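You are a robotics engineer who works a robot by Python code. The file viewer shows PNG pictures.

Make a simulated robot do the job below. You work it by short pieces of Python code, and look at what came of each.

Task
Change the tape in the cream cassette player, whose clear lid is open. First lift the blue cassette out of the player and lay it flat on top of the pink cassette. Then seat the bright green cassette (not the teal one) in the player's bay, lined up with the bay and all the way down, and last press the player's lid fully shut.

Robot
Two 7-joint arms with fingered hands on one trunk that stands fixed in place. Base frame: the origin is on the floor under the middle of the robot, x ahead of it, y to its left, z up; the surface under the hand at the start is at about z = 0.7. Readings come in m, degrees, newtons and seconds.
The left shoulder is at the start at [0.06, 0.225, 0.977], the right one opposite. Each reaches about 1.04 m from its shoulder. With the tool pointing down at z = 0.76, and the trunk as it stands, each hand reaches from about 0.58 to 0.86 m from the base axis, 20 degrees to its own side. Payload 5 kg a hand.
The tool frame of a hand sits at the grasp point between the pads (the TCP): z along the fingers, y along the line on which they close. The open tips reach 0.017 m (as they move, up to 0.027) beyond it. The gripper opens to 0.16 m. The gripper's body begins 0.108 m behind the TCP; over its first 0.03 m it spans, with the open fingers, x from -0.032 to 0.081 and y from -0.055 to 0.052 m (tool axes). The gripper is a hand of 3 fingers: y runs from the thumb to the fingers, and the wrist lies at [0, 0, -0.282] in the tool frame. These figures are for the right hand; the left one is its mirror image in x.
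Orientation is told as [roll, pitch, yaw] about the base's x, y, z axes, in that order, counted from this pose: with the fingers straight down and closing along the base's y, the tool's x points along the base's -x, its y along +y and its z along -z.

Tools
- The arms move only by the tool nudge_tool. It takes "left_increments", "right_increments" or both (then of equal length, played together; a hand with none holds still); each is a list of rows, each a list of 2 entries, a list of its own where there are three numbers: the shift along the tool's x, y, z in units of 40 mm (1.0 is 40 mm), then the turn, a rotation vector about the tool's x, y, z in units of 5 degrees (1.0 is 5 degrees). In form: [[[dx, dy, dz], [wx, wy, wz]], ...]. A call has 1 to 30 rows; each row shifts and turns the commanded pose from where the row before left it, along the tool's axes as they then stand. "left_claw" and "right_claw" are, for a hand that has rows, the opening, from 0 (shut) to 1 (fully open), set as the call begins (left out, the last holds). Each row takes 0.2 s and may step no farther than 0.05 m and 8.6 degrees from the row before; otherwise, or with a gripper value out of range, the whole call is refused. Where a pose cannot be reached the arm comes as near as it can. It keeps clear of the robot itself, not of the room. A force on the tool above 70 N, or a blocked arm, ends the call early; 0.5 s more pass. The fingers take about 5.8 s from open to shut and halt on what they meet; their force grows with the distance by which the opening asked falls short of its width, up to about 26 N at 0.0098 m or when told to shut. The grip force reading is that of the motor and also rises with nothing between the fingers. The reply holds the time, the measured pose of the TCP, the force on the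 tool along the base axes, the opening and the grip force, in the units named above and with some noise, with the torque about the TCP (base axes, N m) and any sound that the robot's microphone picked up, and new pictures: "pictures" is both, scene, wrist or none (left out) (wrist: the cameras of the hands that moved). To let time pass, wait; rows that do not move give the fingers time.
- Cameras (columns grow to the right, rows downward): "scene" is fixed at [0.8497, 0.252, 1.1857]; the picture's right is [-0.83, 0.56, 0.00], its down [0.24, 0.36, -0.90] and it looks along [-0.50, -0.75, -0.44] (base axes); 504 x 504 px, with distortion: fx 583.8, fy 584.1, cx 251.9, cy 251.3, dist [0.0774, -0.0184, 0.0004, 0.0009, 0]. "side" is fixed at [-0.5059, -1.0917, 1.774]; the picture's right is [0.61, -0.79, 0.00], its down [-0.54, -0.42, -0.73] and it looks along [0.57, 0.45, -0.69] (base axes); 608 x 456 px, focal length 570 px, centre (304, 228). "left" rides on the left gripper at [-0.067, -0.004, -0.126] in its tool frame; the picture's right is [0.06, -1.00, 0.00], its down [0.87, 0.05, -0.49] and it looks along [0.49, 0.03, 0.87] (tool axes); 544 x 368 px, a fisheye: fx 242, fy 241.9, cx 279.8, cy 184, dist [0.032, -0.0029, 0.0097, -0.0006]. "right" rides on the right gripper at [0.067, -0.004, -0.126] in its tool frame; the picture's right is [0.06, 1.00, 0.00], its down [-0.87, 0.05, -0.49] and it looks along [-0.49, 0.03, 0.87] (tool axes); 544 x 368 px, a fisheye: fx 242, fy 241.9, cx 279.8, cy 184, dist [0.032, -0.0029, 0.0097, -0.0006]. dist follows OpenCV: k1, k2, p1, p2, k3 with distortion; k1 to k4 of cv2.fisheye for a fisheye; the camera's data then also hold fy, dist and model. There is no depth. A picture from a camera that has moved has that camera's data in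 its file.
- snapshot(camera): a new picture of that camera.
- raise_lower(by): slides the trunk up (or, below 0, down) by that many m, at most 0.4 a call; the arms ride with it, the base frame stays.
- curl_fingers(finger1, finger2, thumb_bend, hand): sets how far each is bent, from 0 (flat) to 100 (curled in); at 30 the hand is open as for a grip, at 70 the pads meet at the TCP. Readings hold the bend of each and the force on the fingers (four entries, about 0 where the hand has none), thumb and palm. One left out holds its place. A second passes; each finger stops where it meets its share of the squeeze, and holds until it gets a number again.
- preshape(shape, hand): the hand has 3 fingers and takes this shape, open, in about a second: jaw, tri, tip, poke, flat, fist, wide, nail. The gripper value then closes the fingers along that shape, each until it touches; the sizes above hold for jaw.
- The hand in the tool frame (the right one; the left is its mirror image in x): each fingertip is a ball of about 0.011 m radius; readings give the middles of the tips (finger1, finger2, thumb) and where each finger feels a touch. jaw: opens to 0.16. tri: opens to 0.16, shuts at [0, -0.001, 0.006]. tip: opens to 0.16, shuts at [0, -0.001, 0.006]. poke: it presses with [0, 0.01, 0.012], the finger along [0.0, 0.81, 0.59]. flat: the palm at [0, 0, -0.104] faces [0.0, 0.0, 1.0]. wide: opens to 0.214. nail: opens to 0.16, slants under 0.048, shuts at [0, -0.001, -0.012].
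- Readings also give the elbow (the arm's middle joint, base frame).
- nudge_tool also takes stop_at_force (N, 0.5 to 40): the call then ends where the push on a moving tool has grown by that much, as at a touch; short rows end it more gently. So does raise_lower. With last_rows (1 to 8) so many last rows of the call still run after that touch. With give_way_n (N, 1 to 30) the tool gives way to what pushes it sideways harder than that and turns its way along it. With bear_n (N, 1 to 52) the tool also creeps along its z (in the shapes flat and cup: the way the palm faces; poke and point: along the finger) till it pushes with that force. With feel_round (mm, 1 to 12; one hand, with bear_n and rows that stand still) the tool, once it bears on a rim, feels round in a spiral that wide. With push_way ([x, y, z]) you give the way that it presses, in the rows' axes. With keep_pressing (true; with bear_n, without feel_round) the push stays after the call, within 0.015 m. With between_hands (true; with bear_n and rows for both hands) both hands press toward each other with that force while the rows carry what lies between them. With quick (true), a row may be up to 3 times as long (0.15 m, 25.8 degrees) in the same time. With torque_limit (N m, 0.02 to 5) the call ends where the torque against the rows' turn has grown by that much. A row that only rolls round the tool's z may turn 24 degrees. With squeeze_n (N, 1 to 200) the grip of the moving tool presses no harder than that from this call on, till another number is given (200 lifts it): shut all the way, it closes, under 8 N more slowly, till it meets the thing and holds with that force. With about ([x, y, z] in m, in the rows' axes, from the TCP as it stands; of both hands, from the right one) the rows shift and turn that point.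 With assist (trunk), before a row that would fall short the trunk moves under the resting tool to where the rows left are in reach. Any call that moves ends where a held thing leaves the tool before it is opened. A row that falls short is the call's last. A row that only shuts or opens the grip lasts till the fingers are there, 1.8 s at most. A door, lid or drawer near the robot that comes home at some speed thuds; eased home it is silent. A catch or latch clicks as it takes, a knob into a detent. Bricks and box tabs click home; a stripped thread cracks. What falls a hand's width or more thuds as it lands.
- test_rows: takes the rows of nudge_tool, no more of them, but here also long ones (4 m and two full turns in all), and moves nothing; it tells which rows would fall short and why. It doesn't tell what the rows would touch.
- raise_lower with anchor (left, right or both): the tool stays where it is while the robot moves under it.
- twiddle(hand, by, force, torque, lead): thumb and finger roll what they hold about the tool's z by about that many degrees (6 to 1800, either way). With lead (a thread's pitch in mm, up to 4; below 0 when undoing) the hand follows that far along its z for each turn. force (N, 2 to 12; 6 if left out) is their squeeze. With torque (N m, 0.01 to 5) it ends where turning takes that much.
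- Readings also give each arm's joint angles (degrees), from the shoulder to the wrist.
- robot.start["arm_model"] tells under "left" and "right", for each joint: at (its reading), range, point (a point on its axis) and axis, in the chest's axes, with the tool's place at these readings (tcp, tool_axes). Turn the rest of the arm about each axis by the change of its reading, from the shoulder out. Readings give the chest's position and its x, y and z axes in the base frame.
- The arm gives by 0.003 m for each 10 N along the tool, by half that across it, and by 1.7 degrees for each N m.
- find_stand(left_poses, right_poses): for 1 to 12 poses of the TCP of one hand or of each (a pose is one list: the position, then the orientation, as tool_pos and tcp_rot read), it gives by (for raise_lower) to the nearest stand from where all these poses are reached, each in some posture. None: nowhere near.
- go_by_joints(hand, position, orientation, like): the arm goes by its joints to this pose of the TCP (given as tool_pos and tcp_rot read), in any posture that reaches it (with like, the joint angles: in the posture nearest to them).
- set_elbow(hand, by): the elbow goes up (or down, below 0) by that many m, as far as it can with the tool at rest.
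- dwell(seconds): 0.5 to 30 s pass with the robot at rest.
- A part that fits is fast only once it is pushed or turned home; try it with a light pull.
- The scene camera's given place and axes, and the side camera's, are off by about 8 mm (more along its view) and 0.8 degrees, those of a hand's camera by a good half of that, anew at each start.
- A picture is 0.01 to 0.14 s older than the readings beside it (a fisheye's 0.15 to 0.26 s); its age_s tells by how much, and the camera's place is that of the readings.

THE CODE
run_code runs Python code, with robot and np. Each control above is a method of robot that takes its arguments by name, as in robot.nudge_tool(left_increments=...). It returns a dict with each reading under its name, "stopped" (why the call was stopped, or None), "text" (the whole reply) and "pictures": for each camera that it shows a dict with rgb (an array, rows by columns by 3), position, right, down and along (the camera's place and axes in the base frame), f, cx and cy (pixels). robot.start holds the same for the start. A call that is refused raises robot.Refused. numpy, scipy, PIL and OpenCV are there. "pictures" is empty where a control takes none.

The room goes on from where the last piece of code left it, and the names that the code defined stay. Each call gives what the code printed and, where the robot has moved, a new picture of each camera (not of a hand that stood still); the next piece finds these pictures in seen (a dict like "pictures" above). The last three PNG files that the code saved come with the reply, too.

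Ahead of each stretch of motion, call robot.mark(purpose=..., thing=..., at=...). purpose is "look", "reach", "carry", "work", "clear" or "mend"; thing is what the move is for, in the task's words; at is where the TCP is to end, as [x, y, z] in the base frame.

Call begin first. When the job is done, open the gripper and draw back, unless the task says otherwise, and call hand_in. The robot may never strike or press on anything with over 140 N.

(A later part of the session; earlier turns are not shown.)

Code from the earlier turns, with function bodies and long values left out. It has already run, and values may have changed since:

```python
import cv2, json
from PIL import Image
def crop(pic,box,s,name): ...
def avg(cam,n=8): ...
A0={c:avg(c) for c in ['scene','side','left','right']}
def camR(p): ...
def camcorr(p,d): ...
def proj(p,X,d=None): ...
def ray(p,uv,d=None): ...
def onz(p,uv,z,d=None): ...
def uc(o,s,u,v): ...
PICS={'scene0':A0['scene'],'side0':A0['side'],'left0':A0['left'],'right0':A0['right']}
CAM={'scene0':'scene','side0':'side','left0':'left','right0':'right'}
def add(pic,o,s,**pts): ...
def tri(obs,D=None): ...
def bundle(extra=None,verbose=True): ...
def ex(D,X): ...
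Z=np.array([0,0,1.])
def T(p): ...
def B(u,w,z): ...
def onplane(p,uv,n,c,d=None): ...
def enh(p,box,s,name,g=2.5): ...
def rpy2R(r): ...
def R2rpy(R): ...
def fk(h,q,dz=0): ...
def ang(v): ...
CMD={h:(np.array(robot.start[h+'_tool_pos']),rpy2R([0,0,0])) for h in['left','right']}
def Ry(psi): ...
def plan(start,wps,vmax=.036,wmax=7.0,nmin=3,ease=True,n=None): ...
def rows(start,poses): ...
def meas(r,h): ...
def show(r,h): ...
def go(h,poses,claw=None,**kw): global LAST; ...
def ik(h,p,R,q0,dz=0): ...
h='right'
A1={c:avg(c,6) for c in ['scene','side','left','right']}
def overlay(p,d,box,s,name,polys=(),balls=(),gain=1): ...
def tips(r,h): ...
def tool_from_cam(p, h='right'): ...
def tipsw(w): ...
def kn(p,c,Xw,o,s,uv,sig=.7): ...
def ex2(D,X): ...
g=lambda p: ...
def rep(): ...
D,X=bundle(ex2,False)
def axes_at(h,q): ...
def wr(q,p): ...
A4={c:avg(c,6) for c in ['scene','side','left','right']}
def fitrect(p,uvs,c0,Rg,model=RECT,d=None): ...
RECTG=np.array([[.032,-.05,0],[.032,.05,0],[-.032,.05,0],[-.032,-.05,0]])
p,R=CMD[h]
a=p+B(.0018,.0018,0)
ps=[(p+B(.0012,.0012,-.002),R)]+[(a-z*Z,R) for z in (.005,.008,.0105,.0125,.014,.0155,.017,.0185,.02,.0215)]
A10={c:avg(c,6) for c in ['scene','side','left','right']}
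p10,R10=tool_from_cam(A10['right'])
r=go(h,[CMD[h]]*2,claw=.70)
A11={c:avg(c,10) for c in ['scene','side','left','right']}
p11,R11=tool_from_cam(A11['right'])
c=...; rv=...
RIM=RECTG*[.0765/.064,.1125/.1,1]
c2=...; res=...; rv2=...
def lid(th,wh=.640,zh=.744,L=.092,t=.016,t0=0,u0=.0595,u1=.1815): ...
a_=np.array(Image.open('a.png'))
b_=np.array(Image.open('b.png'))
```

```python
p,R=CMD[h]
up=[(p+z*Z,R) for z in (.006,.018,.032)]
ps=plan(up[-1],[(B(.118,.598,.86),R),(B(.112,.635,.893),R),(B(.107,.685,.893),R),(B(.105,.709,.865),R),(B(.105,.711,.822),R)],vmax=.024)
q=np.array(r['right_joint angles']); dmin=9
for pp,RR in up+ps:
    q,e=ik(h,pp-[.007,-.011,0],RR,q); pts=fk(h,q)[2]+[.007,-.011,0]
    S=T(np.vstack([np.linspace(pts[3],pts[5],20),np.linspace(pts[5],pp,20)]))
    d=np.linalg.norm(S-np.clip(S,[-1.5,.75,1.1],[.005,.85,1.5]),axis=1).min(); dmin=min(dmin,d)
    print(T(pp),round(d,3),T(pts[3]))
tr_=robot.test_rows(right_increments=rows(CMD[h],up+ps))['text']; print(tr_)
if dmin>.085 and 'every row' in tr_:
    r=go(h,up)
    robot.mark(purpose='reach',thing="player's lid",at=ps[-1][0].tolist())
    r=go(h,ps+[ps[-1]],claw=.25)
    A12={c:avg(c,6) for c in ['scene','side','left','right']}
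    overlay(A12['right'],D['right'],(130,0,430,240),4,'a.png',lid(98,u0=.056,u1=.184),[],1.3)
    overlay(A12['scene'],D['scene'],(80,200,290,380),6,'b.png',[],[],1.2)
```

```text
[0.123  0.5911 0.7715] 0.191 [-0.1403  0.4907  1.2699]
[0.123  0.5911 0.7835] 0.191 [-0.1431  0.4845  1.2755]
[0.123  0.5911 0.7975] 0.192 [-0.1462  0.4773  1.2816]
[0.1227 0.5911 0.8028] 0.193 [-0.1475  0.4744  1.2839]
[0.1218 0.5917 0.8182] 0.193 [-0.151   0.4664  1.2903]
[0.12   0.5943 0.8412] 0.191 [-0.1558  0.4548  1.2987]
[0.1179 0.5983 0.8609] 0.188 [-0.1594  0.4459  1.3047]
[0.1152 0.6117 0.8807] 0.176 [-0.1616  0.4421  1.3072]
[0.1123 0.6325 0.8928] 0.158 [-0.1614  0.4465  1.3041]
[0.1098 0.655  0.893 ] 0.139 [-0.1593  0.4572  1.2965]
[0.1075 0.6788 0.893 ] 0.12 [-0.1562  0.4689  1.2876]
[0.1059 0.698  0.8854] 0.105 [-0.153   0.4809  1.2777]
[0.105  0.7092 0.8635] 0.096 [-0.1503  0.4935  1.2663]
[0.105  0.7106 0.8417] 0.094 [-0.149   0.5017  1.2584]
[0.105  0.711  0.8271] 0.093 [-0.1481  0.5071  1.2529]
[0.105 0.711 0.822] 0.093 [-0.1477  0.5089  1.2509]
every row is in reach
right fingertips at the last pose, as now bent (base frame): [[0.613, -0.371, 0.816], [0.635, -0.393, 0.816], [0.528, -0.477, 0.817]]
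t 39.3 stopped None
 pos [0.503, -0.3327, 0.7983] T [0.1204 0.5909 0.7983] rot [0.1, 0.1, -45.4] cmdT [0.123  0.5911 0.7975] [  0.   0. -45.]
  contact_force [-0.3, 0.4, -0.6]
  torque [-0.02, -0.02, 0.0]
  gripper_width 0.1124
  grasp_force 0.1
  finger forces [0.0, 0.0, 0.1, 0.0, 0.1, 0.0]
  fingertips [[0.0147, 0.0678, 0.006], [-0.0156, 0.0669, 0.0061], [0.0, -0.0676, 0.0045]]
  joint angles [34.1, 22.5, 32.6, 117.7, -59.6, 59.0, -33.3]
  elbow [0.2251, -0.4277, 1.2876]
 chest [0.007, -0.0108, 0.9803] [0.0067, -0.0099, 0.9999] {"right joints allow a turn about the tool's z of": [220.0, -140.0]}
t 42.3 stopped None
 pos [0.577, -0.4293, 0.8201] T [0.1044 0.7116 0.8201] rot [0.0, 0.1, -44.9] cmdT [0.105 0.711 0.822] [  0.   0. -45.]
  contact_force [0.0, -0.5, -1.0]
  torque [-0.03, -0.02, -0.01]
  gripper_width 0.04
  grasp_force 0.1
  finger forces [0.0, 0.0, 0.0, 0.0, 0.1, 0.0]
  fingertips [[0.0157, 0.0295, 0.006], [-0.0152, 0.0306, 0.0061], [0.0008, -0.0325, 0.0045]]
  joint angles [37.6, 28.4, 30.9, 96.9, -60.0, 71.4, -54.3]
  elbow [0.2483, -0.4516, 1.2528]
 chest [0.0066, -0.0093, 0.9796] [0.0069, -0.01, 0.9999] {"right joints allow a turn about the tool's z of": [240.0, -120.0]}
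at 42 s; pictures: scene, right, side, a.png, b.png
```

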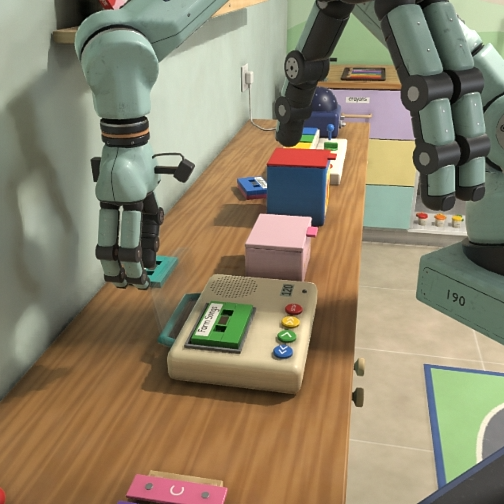

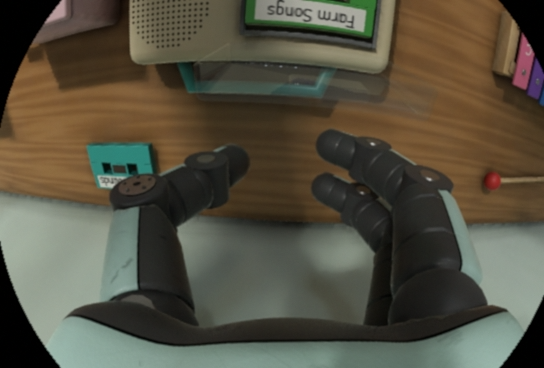

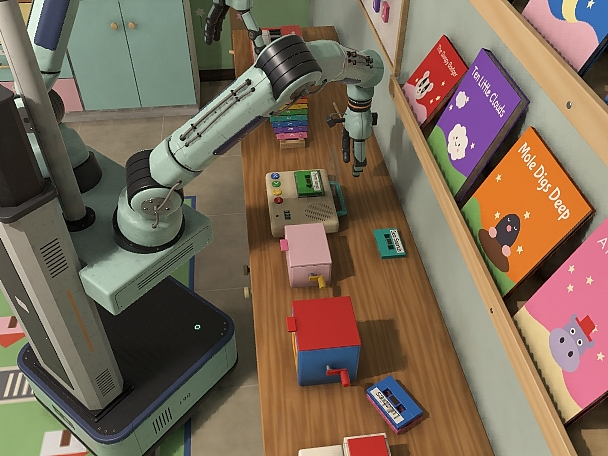

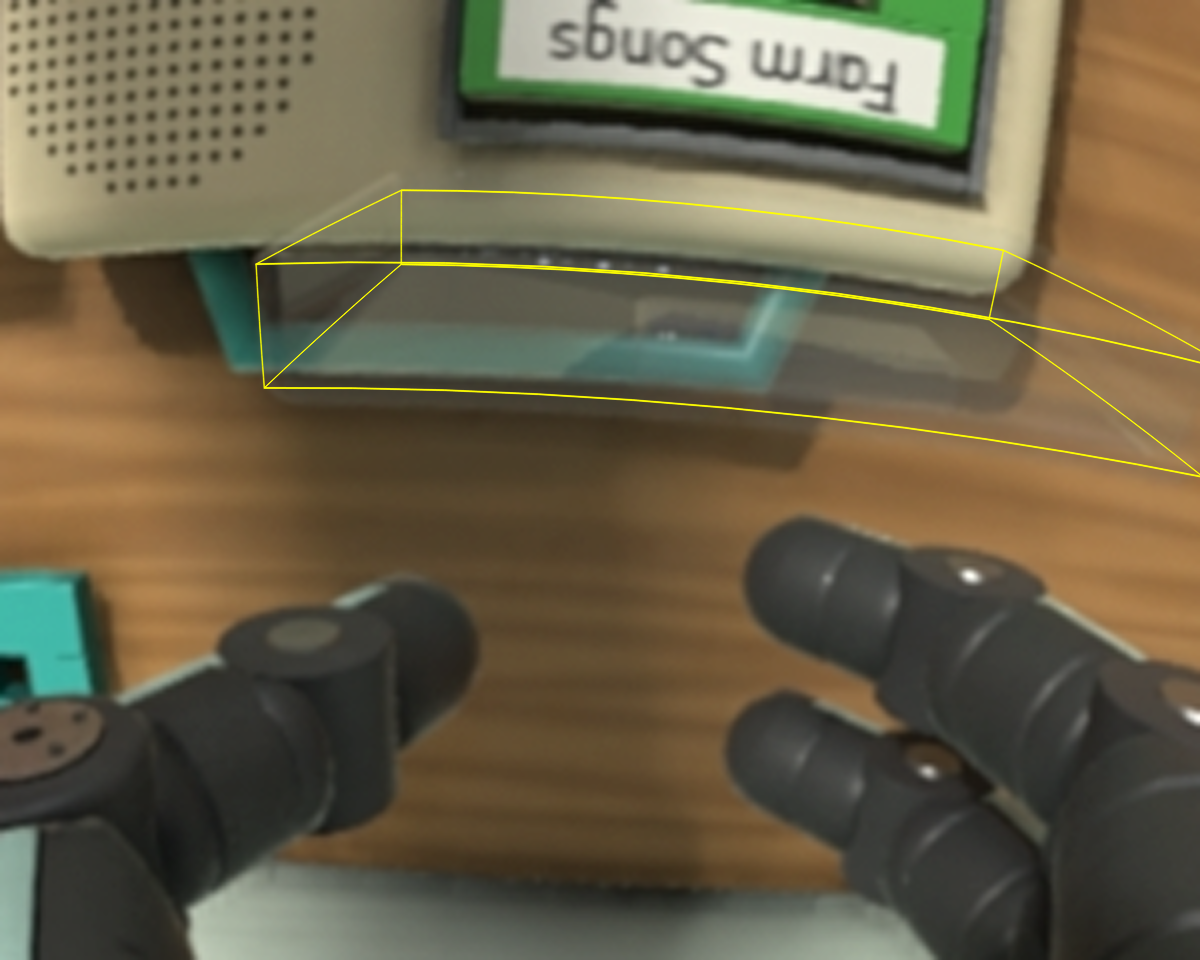

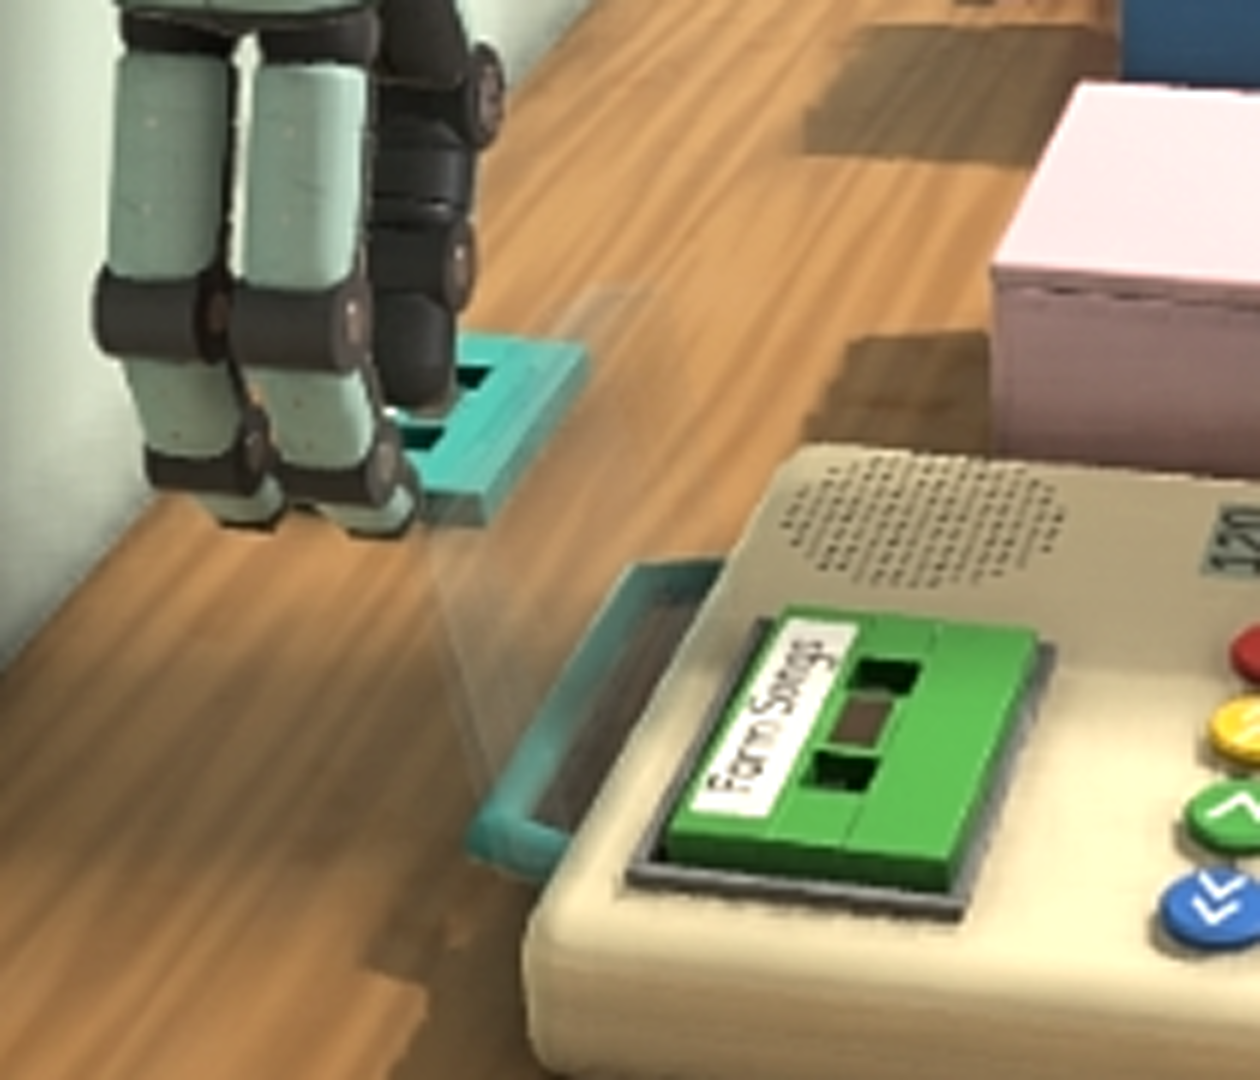

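```python
def arc(th,a=.072,b=.027):
    t=np.radians(th); return B(.105,.640-a*np.cos(t)+b*np.sin(t)+.015,.747+a*np.sin(t)+b*np.cos(t)+.006)
R=CMD[h][1]
robot.mark(purpose='work',thing="player's lid",at=arc(0).tolist())
ps=[(B(.105,.702,.8215),R)]+[(arc(t),R) for t in np.linspace(97,13,13)]
print(T(np.array([p for p,_ in ps])))
r=go(h,ps,stop_at_force=4)
A13={c:avg(c,6) for c in ['scene','side','left','right']}
overlay(A13['right'],D['right'],(130,20,450,260),4,'a.png',[],[],1.3)
overlay(A13['scene'],D['scene'],(160,260,310,380),8,'b.png',[],[],1.2)
overlay(A13['scene'],D['scene'],(160,260,310,380),8,'c.png',lid(13,u0=.056,u1=.184),[],1.2)
```

```text
[[0.105  0.702  0.8215]
 [0.105  0.6906 0.8212]
 [0.105  0.682  0.825 ]
 [0.105  0.673  0.8278]
 [0.105  0.6638 0.8294]
 [0.105  0.6544 0.8299]
 [0.105  0.645  0.8292]
 [0.105  0.6358 0.8275]
 [0.105  0.6269 0.8246]
 [0.105  0.6184 0.8206]
 [0.105  0.6104 0.8156]
 [0.105  0.6031 0.8097]
 [0.105  0.5966 0.803 ]
 [0.105  0.5909 0.7955]]
t 48.1 stopped None
 pos [0.4914, -0.3448, 0.7961] T [0.1037 0.5913 0.7961] rot [0.1, 0.0, -44.9] cmdT [0.105  0.5909 0.7955] [  0.   0. -45.]
  contact_force [0.5, -0.1, -0.3]
  torque [0.0, 0.0, -0.02]
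  gripper_width 0.0405
  grasp_force 0.1
  finger forces [0.1, 0.1, 0.0, 0.1, 0.0, 0.0]
  fingertips [[0.015, 0.0313, 0.0059], [-0.0152, 0.0306, 0.0061], [0.0008, -0.0325, 0.0045]]
  joint angles [35.6, 20.7, 31.7, 119.4, -58.5, 57.3, -35.4]
  elbow [0.2116, -0.4258, 1.2909]
 chest [0.0066, -0.0093, 0.9796] [0.0069, -0.01, 0.9999] {"right joints allow a turn about the tool's z of": [220.0, -140.0]}
at 48 s; pictures: scene, right, side, a.png, b.png, c.png
```

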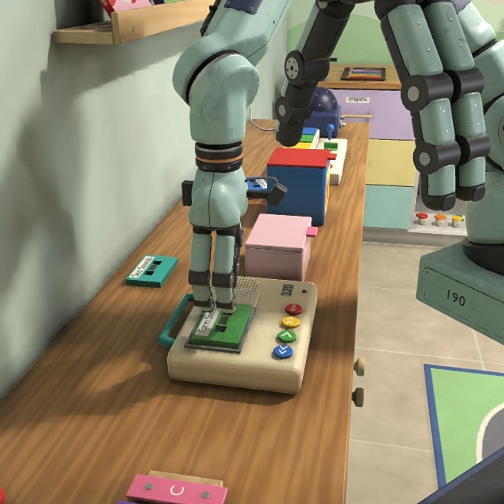

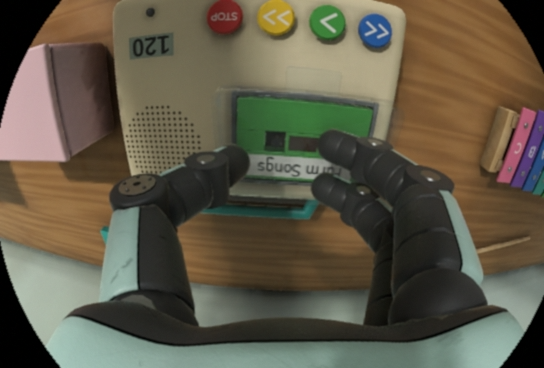

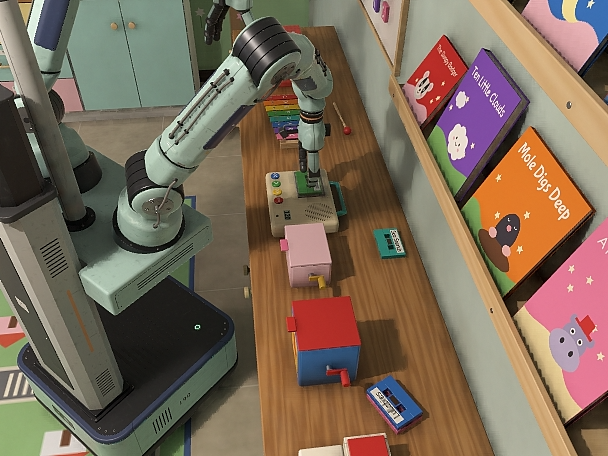

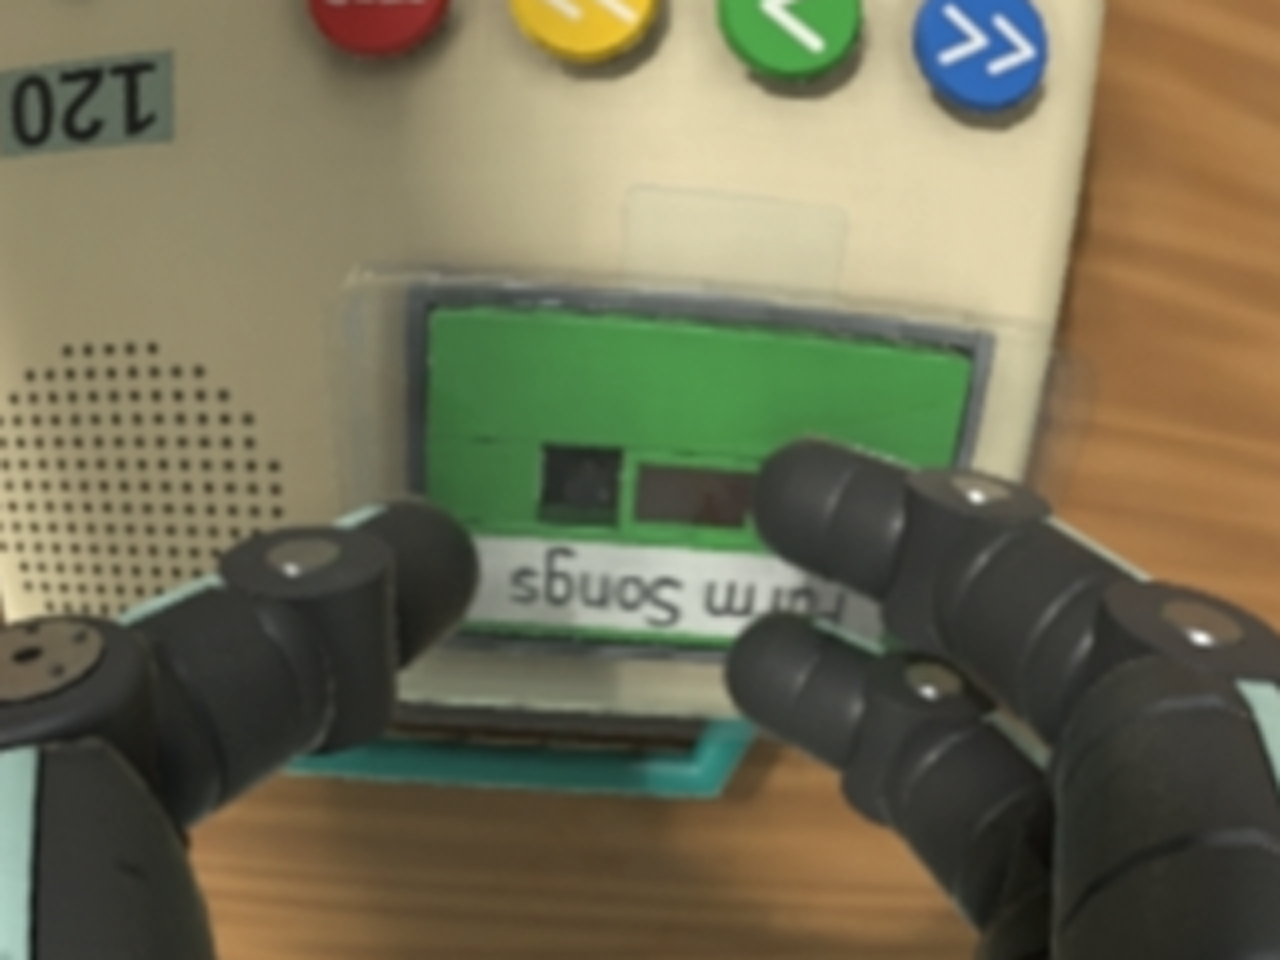

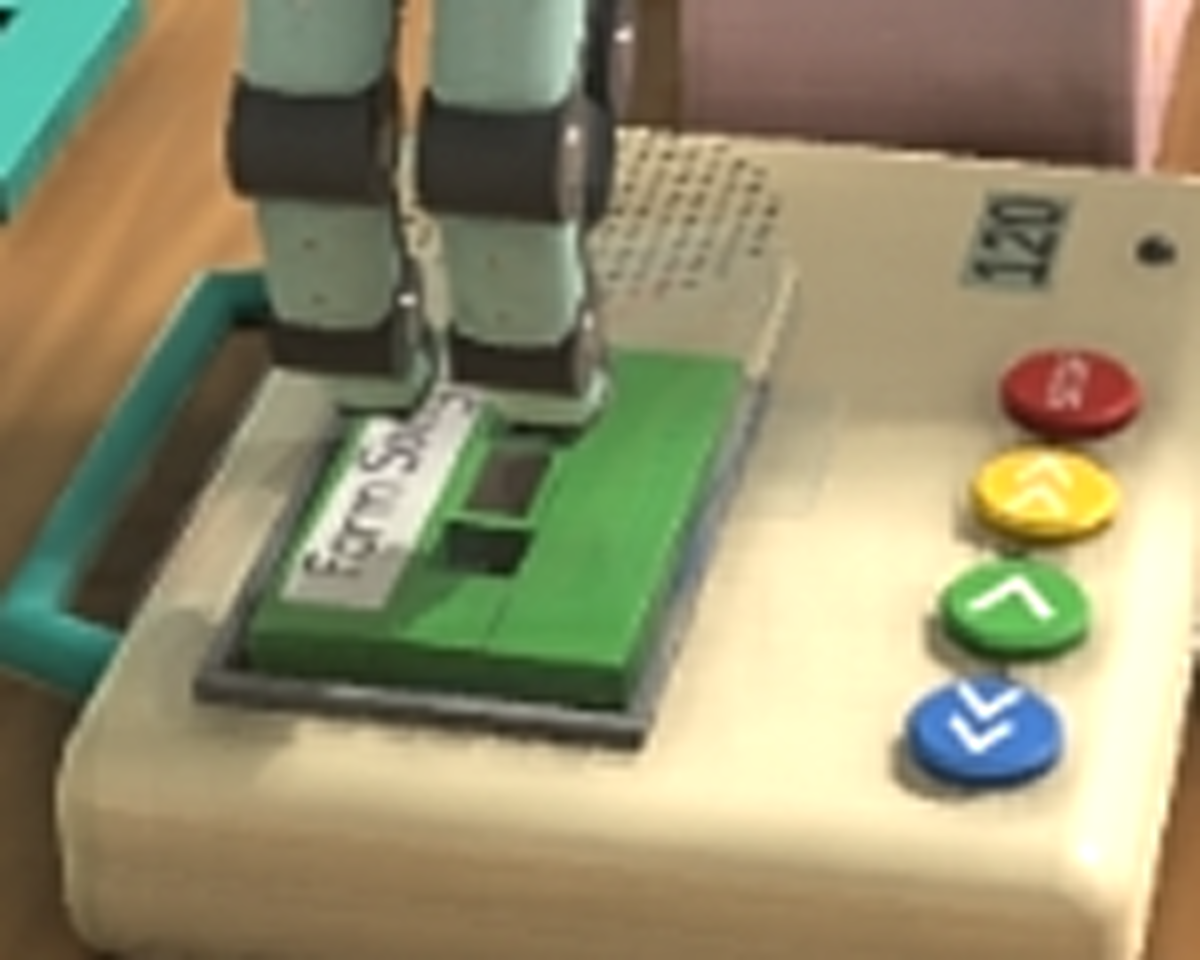

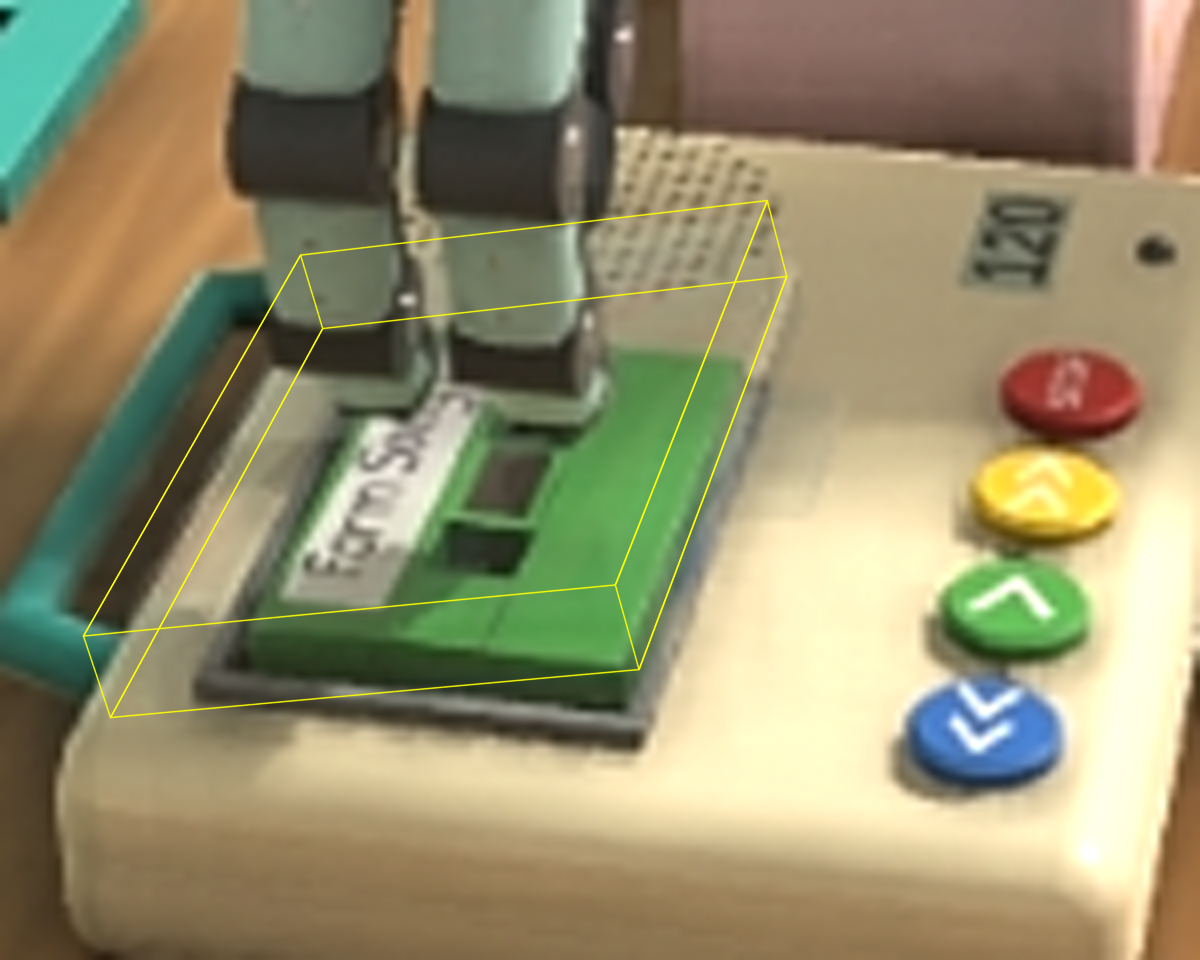

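```python
ps=[(B(.107,.586,.792),R),(B(.109,.582,.788),R)]+[(B(.109,.581,z),R) for z in np.arange(.786,.7715,-.0015)]
r=go(h,ps,stop_at_force=12)
print([l for l in r['text'].split('\n') if not l.startswith(('left_','right_'))])
A14={c:avg(c,6) for c in ['scene','side','left','right']}
overlay(A14['right'],D['right'],(130,20,450,260),4,'a.png',[],[],1.3)
overlay(A14['scene'],D['scene'],(160,260,310,380),8,'b.png',[],[],1.2)
```

```text
t 50.6 stopped stopped in row 9 (right hand): the force on the tool changed by as much as was asked; the commanded pose now lies on the row's line, as far along as the tool got
 pos [0.4873, -0.3348, 0.7849] T [0.1078 0.5813 0.7849] rot [0.2, 0.0, -44.8] cmdT [0.109  0.581  0.7725] [  0.   0. -45.]
  contact_force [-0.9, 0.4, 3.6]
  torque [0.12, -0.04, -0.01]
  gripper_width 0.0389
  grasp_force 0.0
  finger forces [1.7, 1.7, 0.0, 0.1, 0.4, 0.0]
  fingertips [[0.015, 0.0301, 0.0072], [-0.0153, 0.0298, 0.0072], [0.0008, -0.0325, 0.0045]]
  joint angles [35.8, 22.0, 32.6, 121.1, -60.6, 55.6, -31.5]
  elbow [0.2177, -0.4333, 1.2862]
 chest [0.0074, -0.01, 0.9811] [0.0067, -0.0099, 0.9999] {'right_touch': [[0.0151, 0.0286, 0.0194], [-0.0157, 0.0288, 0.0188], [-0.0005, -0.0361, 0.0184]], "right joints allow a turn about the tool's z of": [360.0, -140.0], 'heard': 'thud', 'stopped in row 9 (right hand)': "the force on the tool changed by as much as was asked; the commanded pose now lies on the row's line, as far along as the tool got"}
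['time_s: 50.6', "right joints allow a turn about the tool's z of: [360.0, -140.0]", 'trunk travel left (down, up): [-0.367, 0.223]', 'chest position: [0.0074, -0.01, 0.9811]', 'chest axes: [[1.0, 0.0001, -0.0067], [0.0, 1.0, 0.0099], [0.0067, -0.0099, 0.9999]]', 'heard: thud', "stopped in row 9 (right hand): the force on the tool changed by as much as was asked; the commanded pose now lies on the row's line, as far along as the tool got"]
at 51 s; pictures: scene, right, side, a.png, b.png
```

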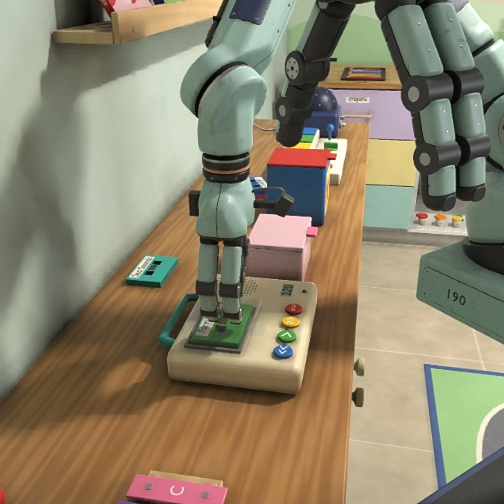

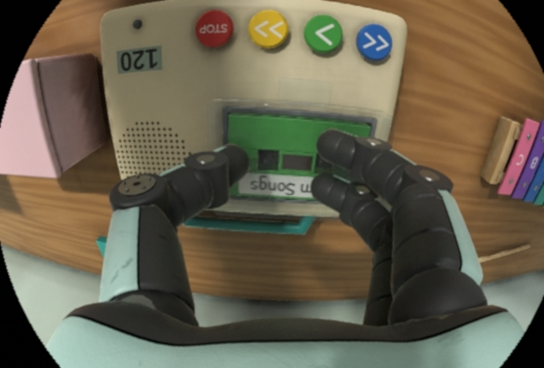

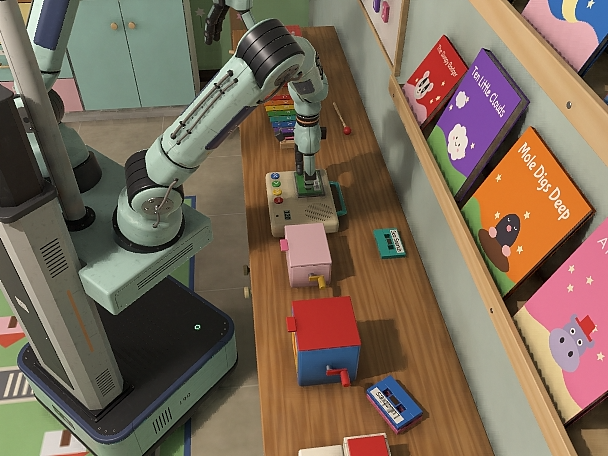

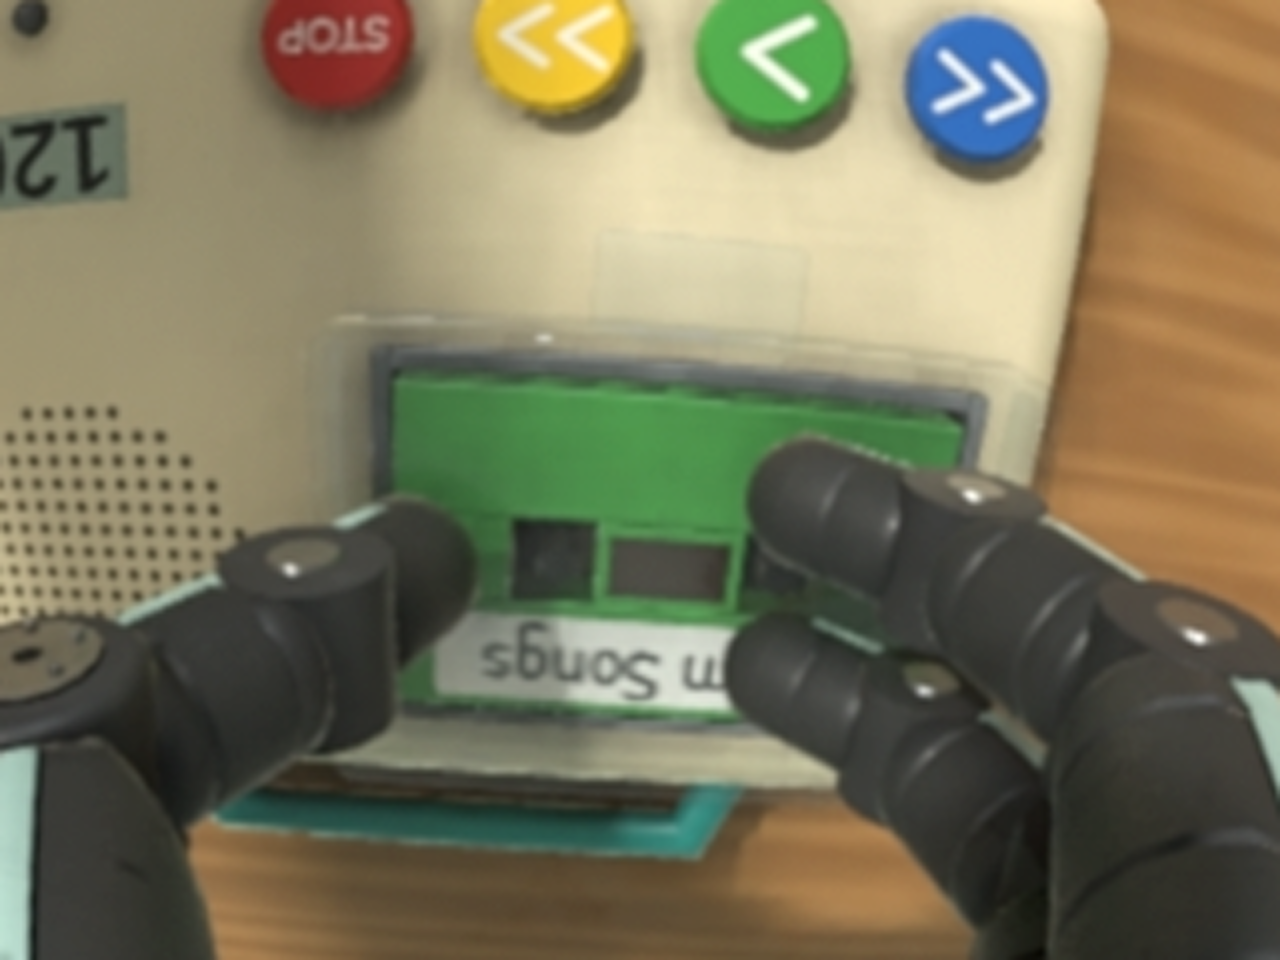

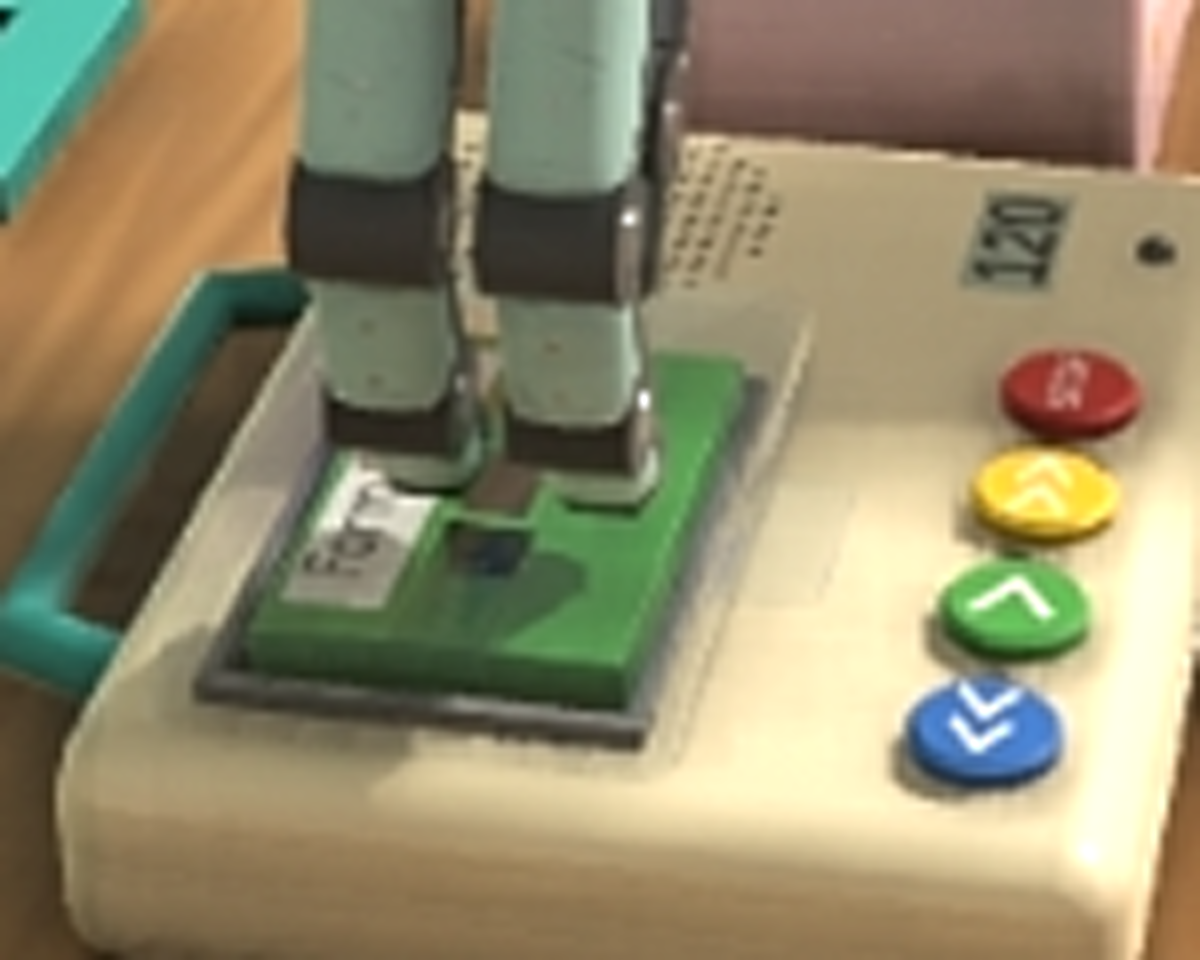

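```python
A14={c:avg(c,14) for c in ['scene','right']}
enh(A14['scene'],(170,285,280,365),11,'a.png',2.2)
im=A14['scene']['rgb'].astype(float); ref=A12['scene']['rgb'].astype(float)
d=np.log((im.mean(2)+5)/(ref.mean(2)+5)); d-=cv2.GaussianBlur(d,(0,0),2.5)
crop(np.clip(128+d*1100,0,255).astype(np.uint8),(170,285,280,365),11,'b.png')
overlay(A14['scene'],D['scene'],(170,285,280,365),11,'c.png',lid(0,wh=.637,zh=.743,t=.019,u0=.056,u1=.184),[],1.1)
PICS['s14']=A14['scene'];CAM['s14']='scene';PICS['r14']=A14['right'];CAM['r14']='right'
print('far front top corner',T(tri([('s14',uc((160,260),8,812,311)),('r14',uc((130,20),4,310,338))],D)))
print('tab',T(tri([('s14',uc((160,260),8,858,497)),('r14',uc((130,20),4,600,232))],D)),T(tri([('s14',uc((160,260),8,818,603)),('r14',uc((130,20),4,808,252))],D)))
```

```text
far front top corner [0.0553 0.5472 0.7576]
tab [0.1023 0.5297 0.7484] [0.1376 0.5301 0.7493]
at 51 s; pictures: a.png, b.png, c.png
```

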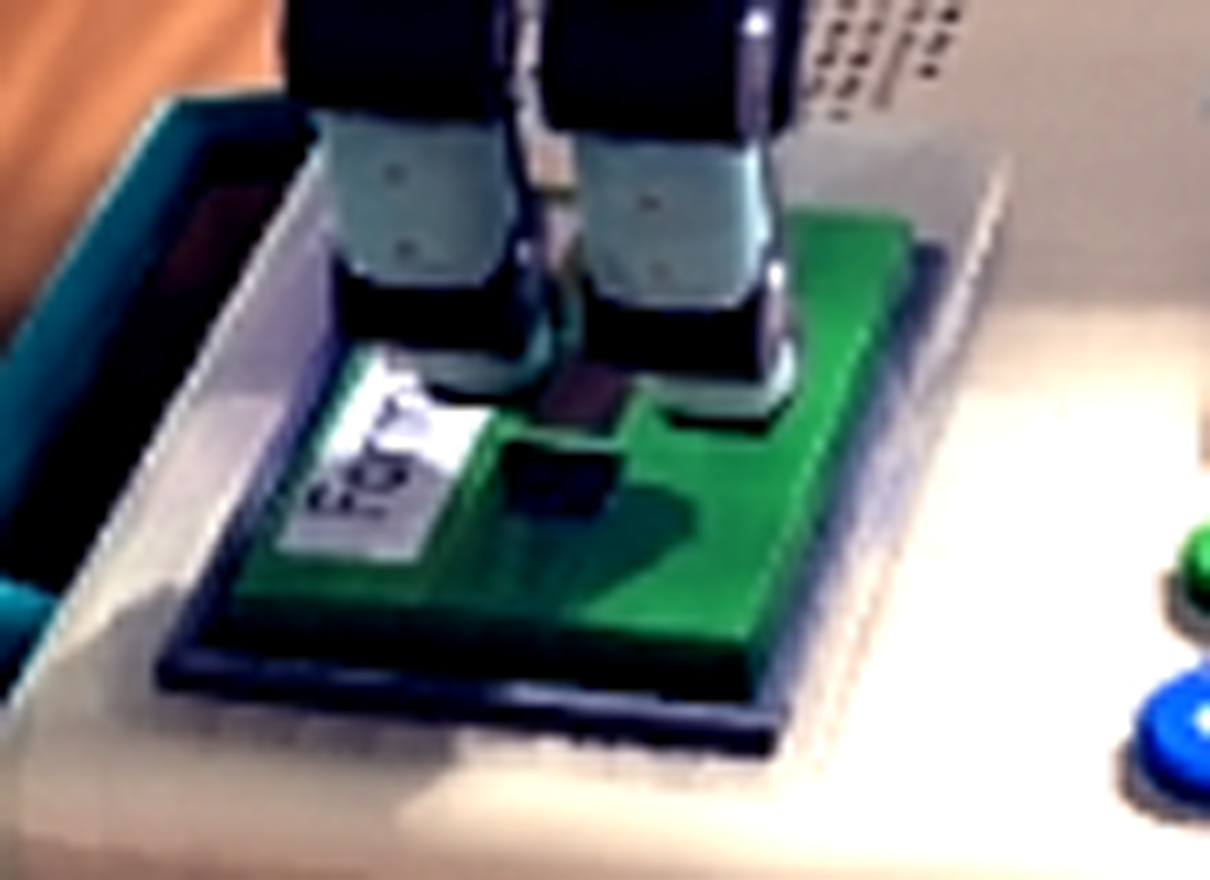

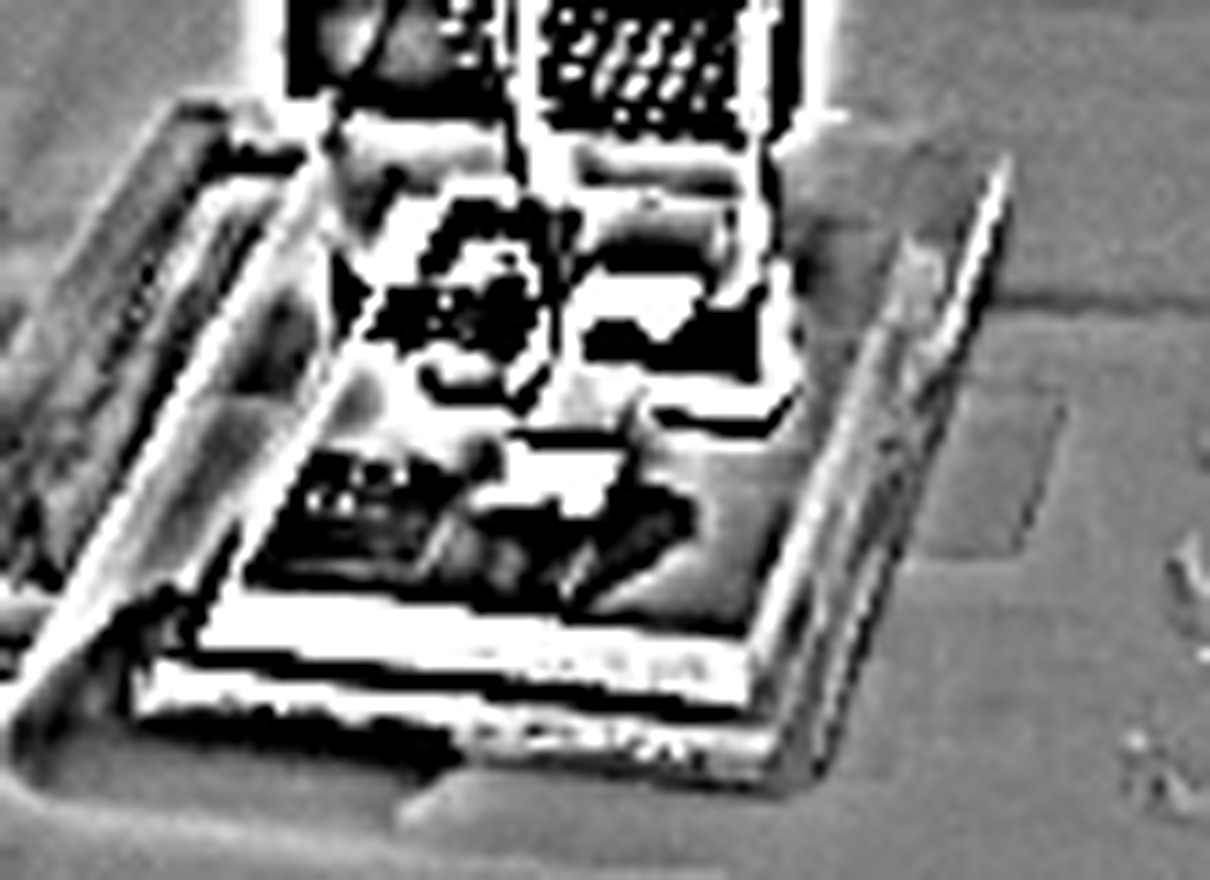

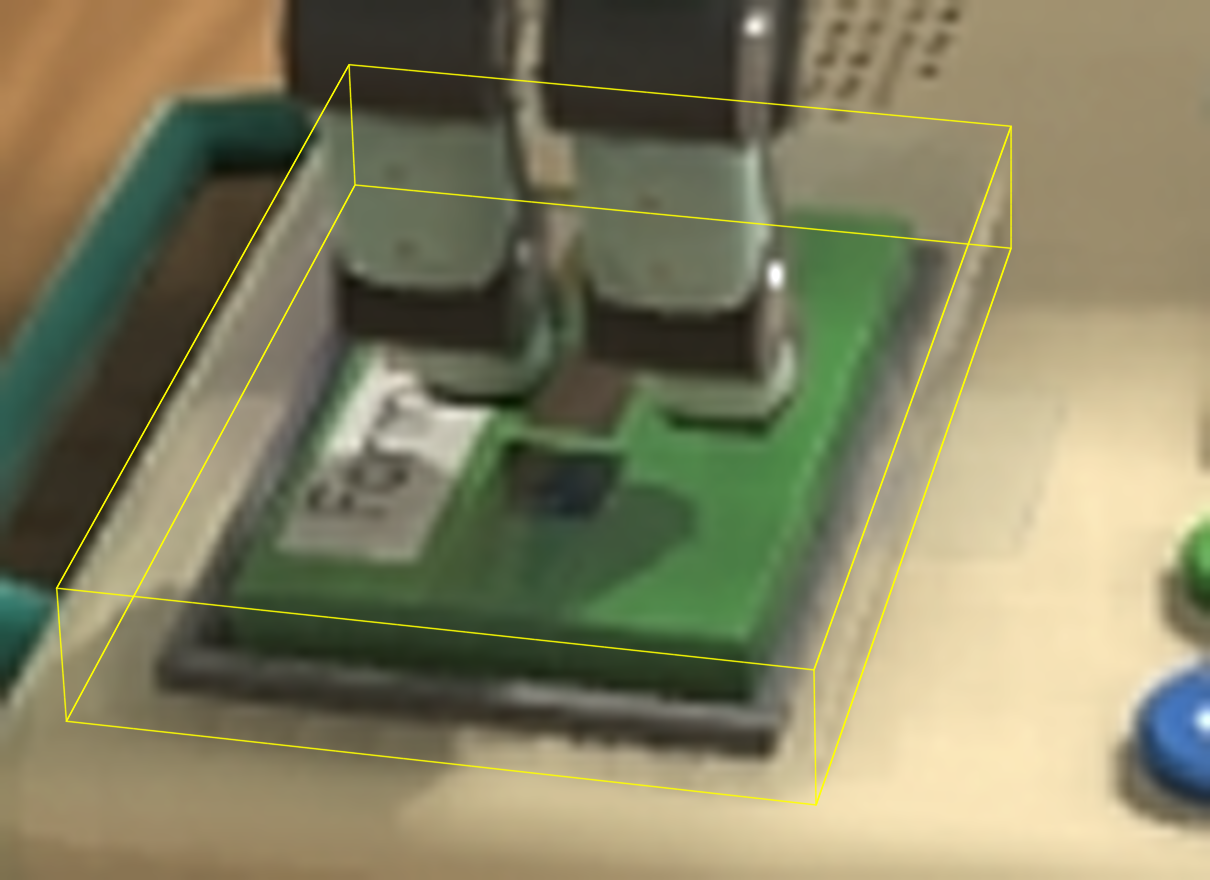

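```python
p,R=CMD[h]
end=B(.09,.565,.91)
robot.mark(purpose='clear',thing="player's lid",at=end.tolist())
ps=plan(CMD[h],[(p+.04*Z,R),(end,R)],vmax=.011)
r=go(h,ps+[ps[-1]]*2,claw=1.0)
A15={c:avg(c,12) for c in ['scene','side','right']}
overlay(A15['right'],D['right'],(170,30,400,180),5,'a.png',[],[],1.2)
overlay(A15['scene'],D['scene'],(160,260,310,380),8,'b.png',[],[],1.2)
Image.fromarray(np.hstack([cv2.resize(q['side']['rgb'][80:456,235:445],None,fx=3,fy=3,interpolation=cv2.INTER_CUBIC) for q in (A0,A15)])).save('c.png')
```

```text
t 54.2 stopped None
 pos [0.4627, -0.3342, 0.9075] T [0.0909 0.5635 0.9075] rot [0.0, 0.0, -44.9] cmdT [0.09  0.565 0.91 ] [  0.   0. -45.]
  contact_force [0.0, 0.6, -1.1]
  torque [0.03, -0.02, -0.02]
  gripper_width 0.16
  grasp_force 0.1
  finger forces [0.0, 0.1, 0.0, 0.1, 0.0, 0.0]
  fingertips [[0.0151, 0.0917, 0.0057], [-0.0144, 0.0914, 0.0069], [0.0006, -0.0916, 0.0046]]
  joint angles [36.9, 7.0, 36.8, 117.3, -48.4, 70.5, -49.6]
  elbow [0.1367, -0.3881, 1.337]
 chest [0.0075, -0.0101, 0.9811] [0.0068, -0.01, 0.9999] {'left_mean force': [0.05, 0.1, 0.0], 'right_mean force': [0.06, 0.15, -0.07], "right joints allow a turn about the tool's z of": [220.0, -120.0]}
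at 54 s; pictures: scene, right, side, a.png, b.png, c.png
```

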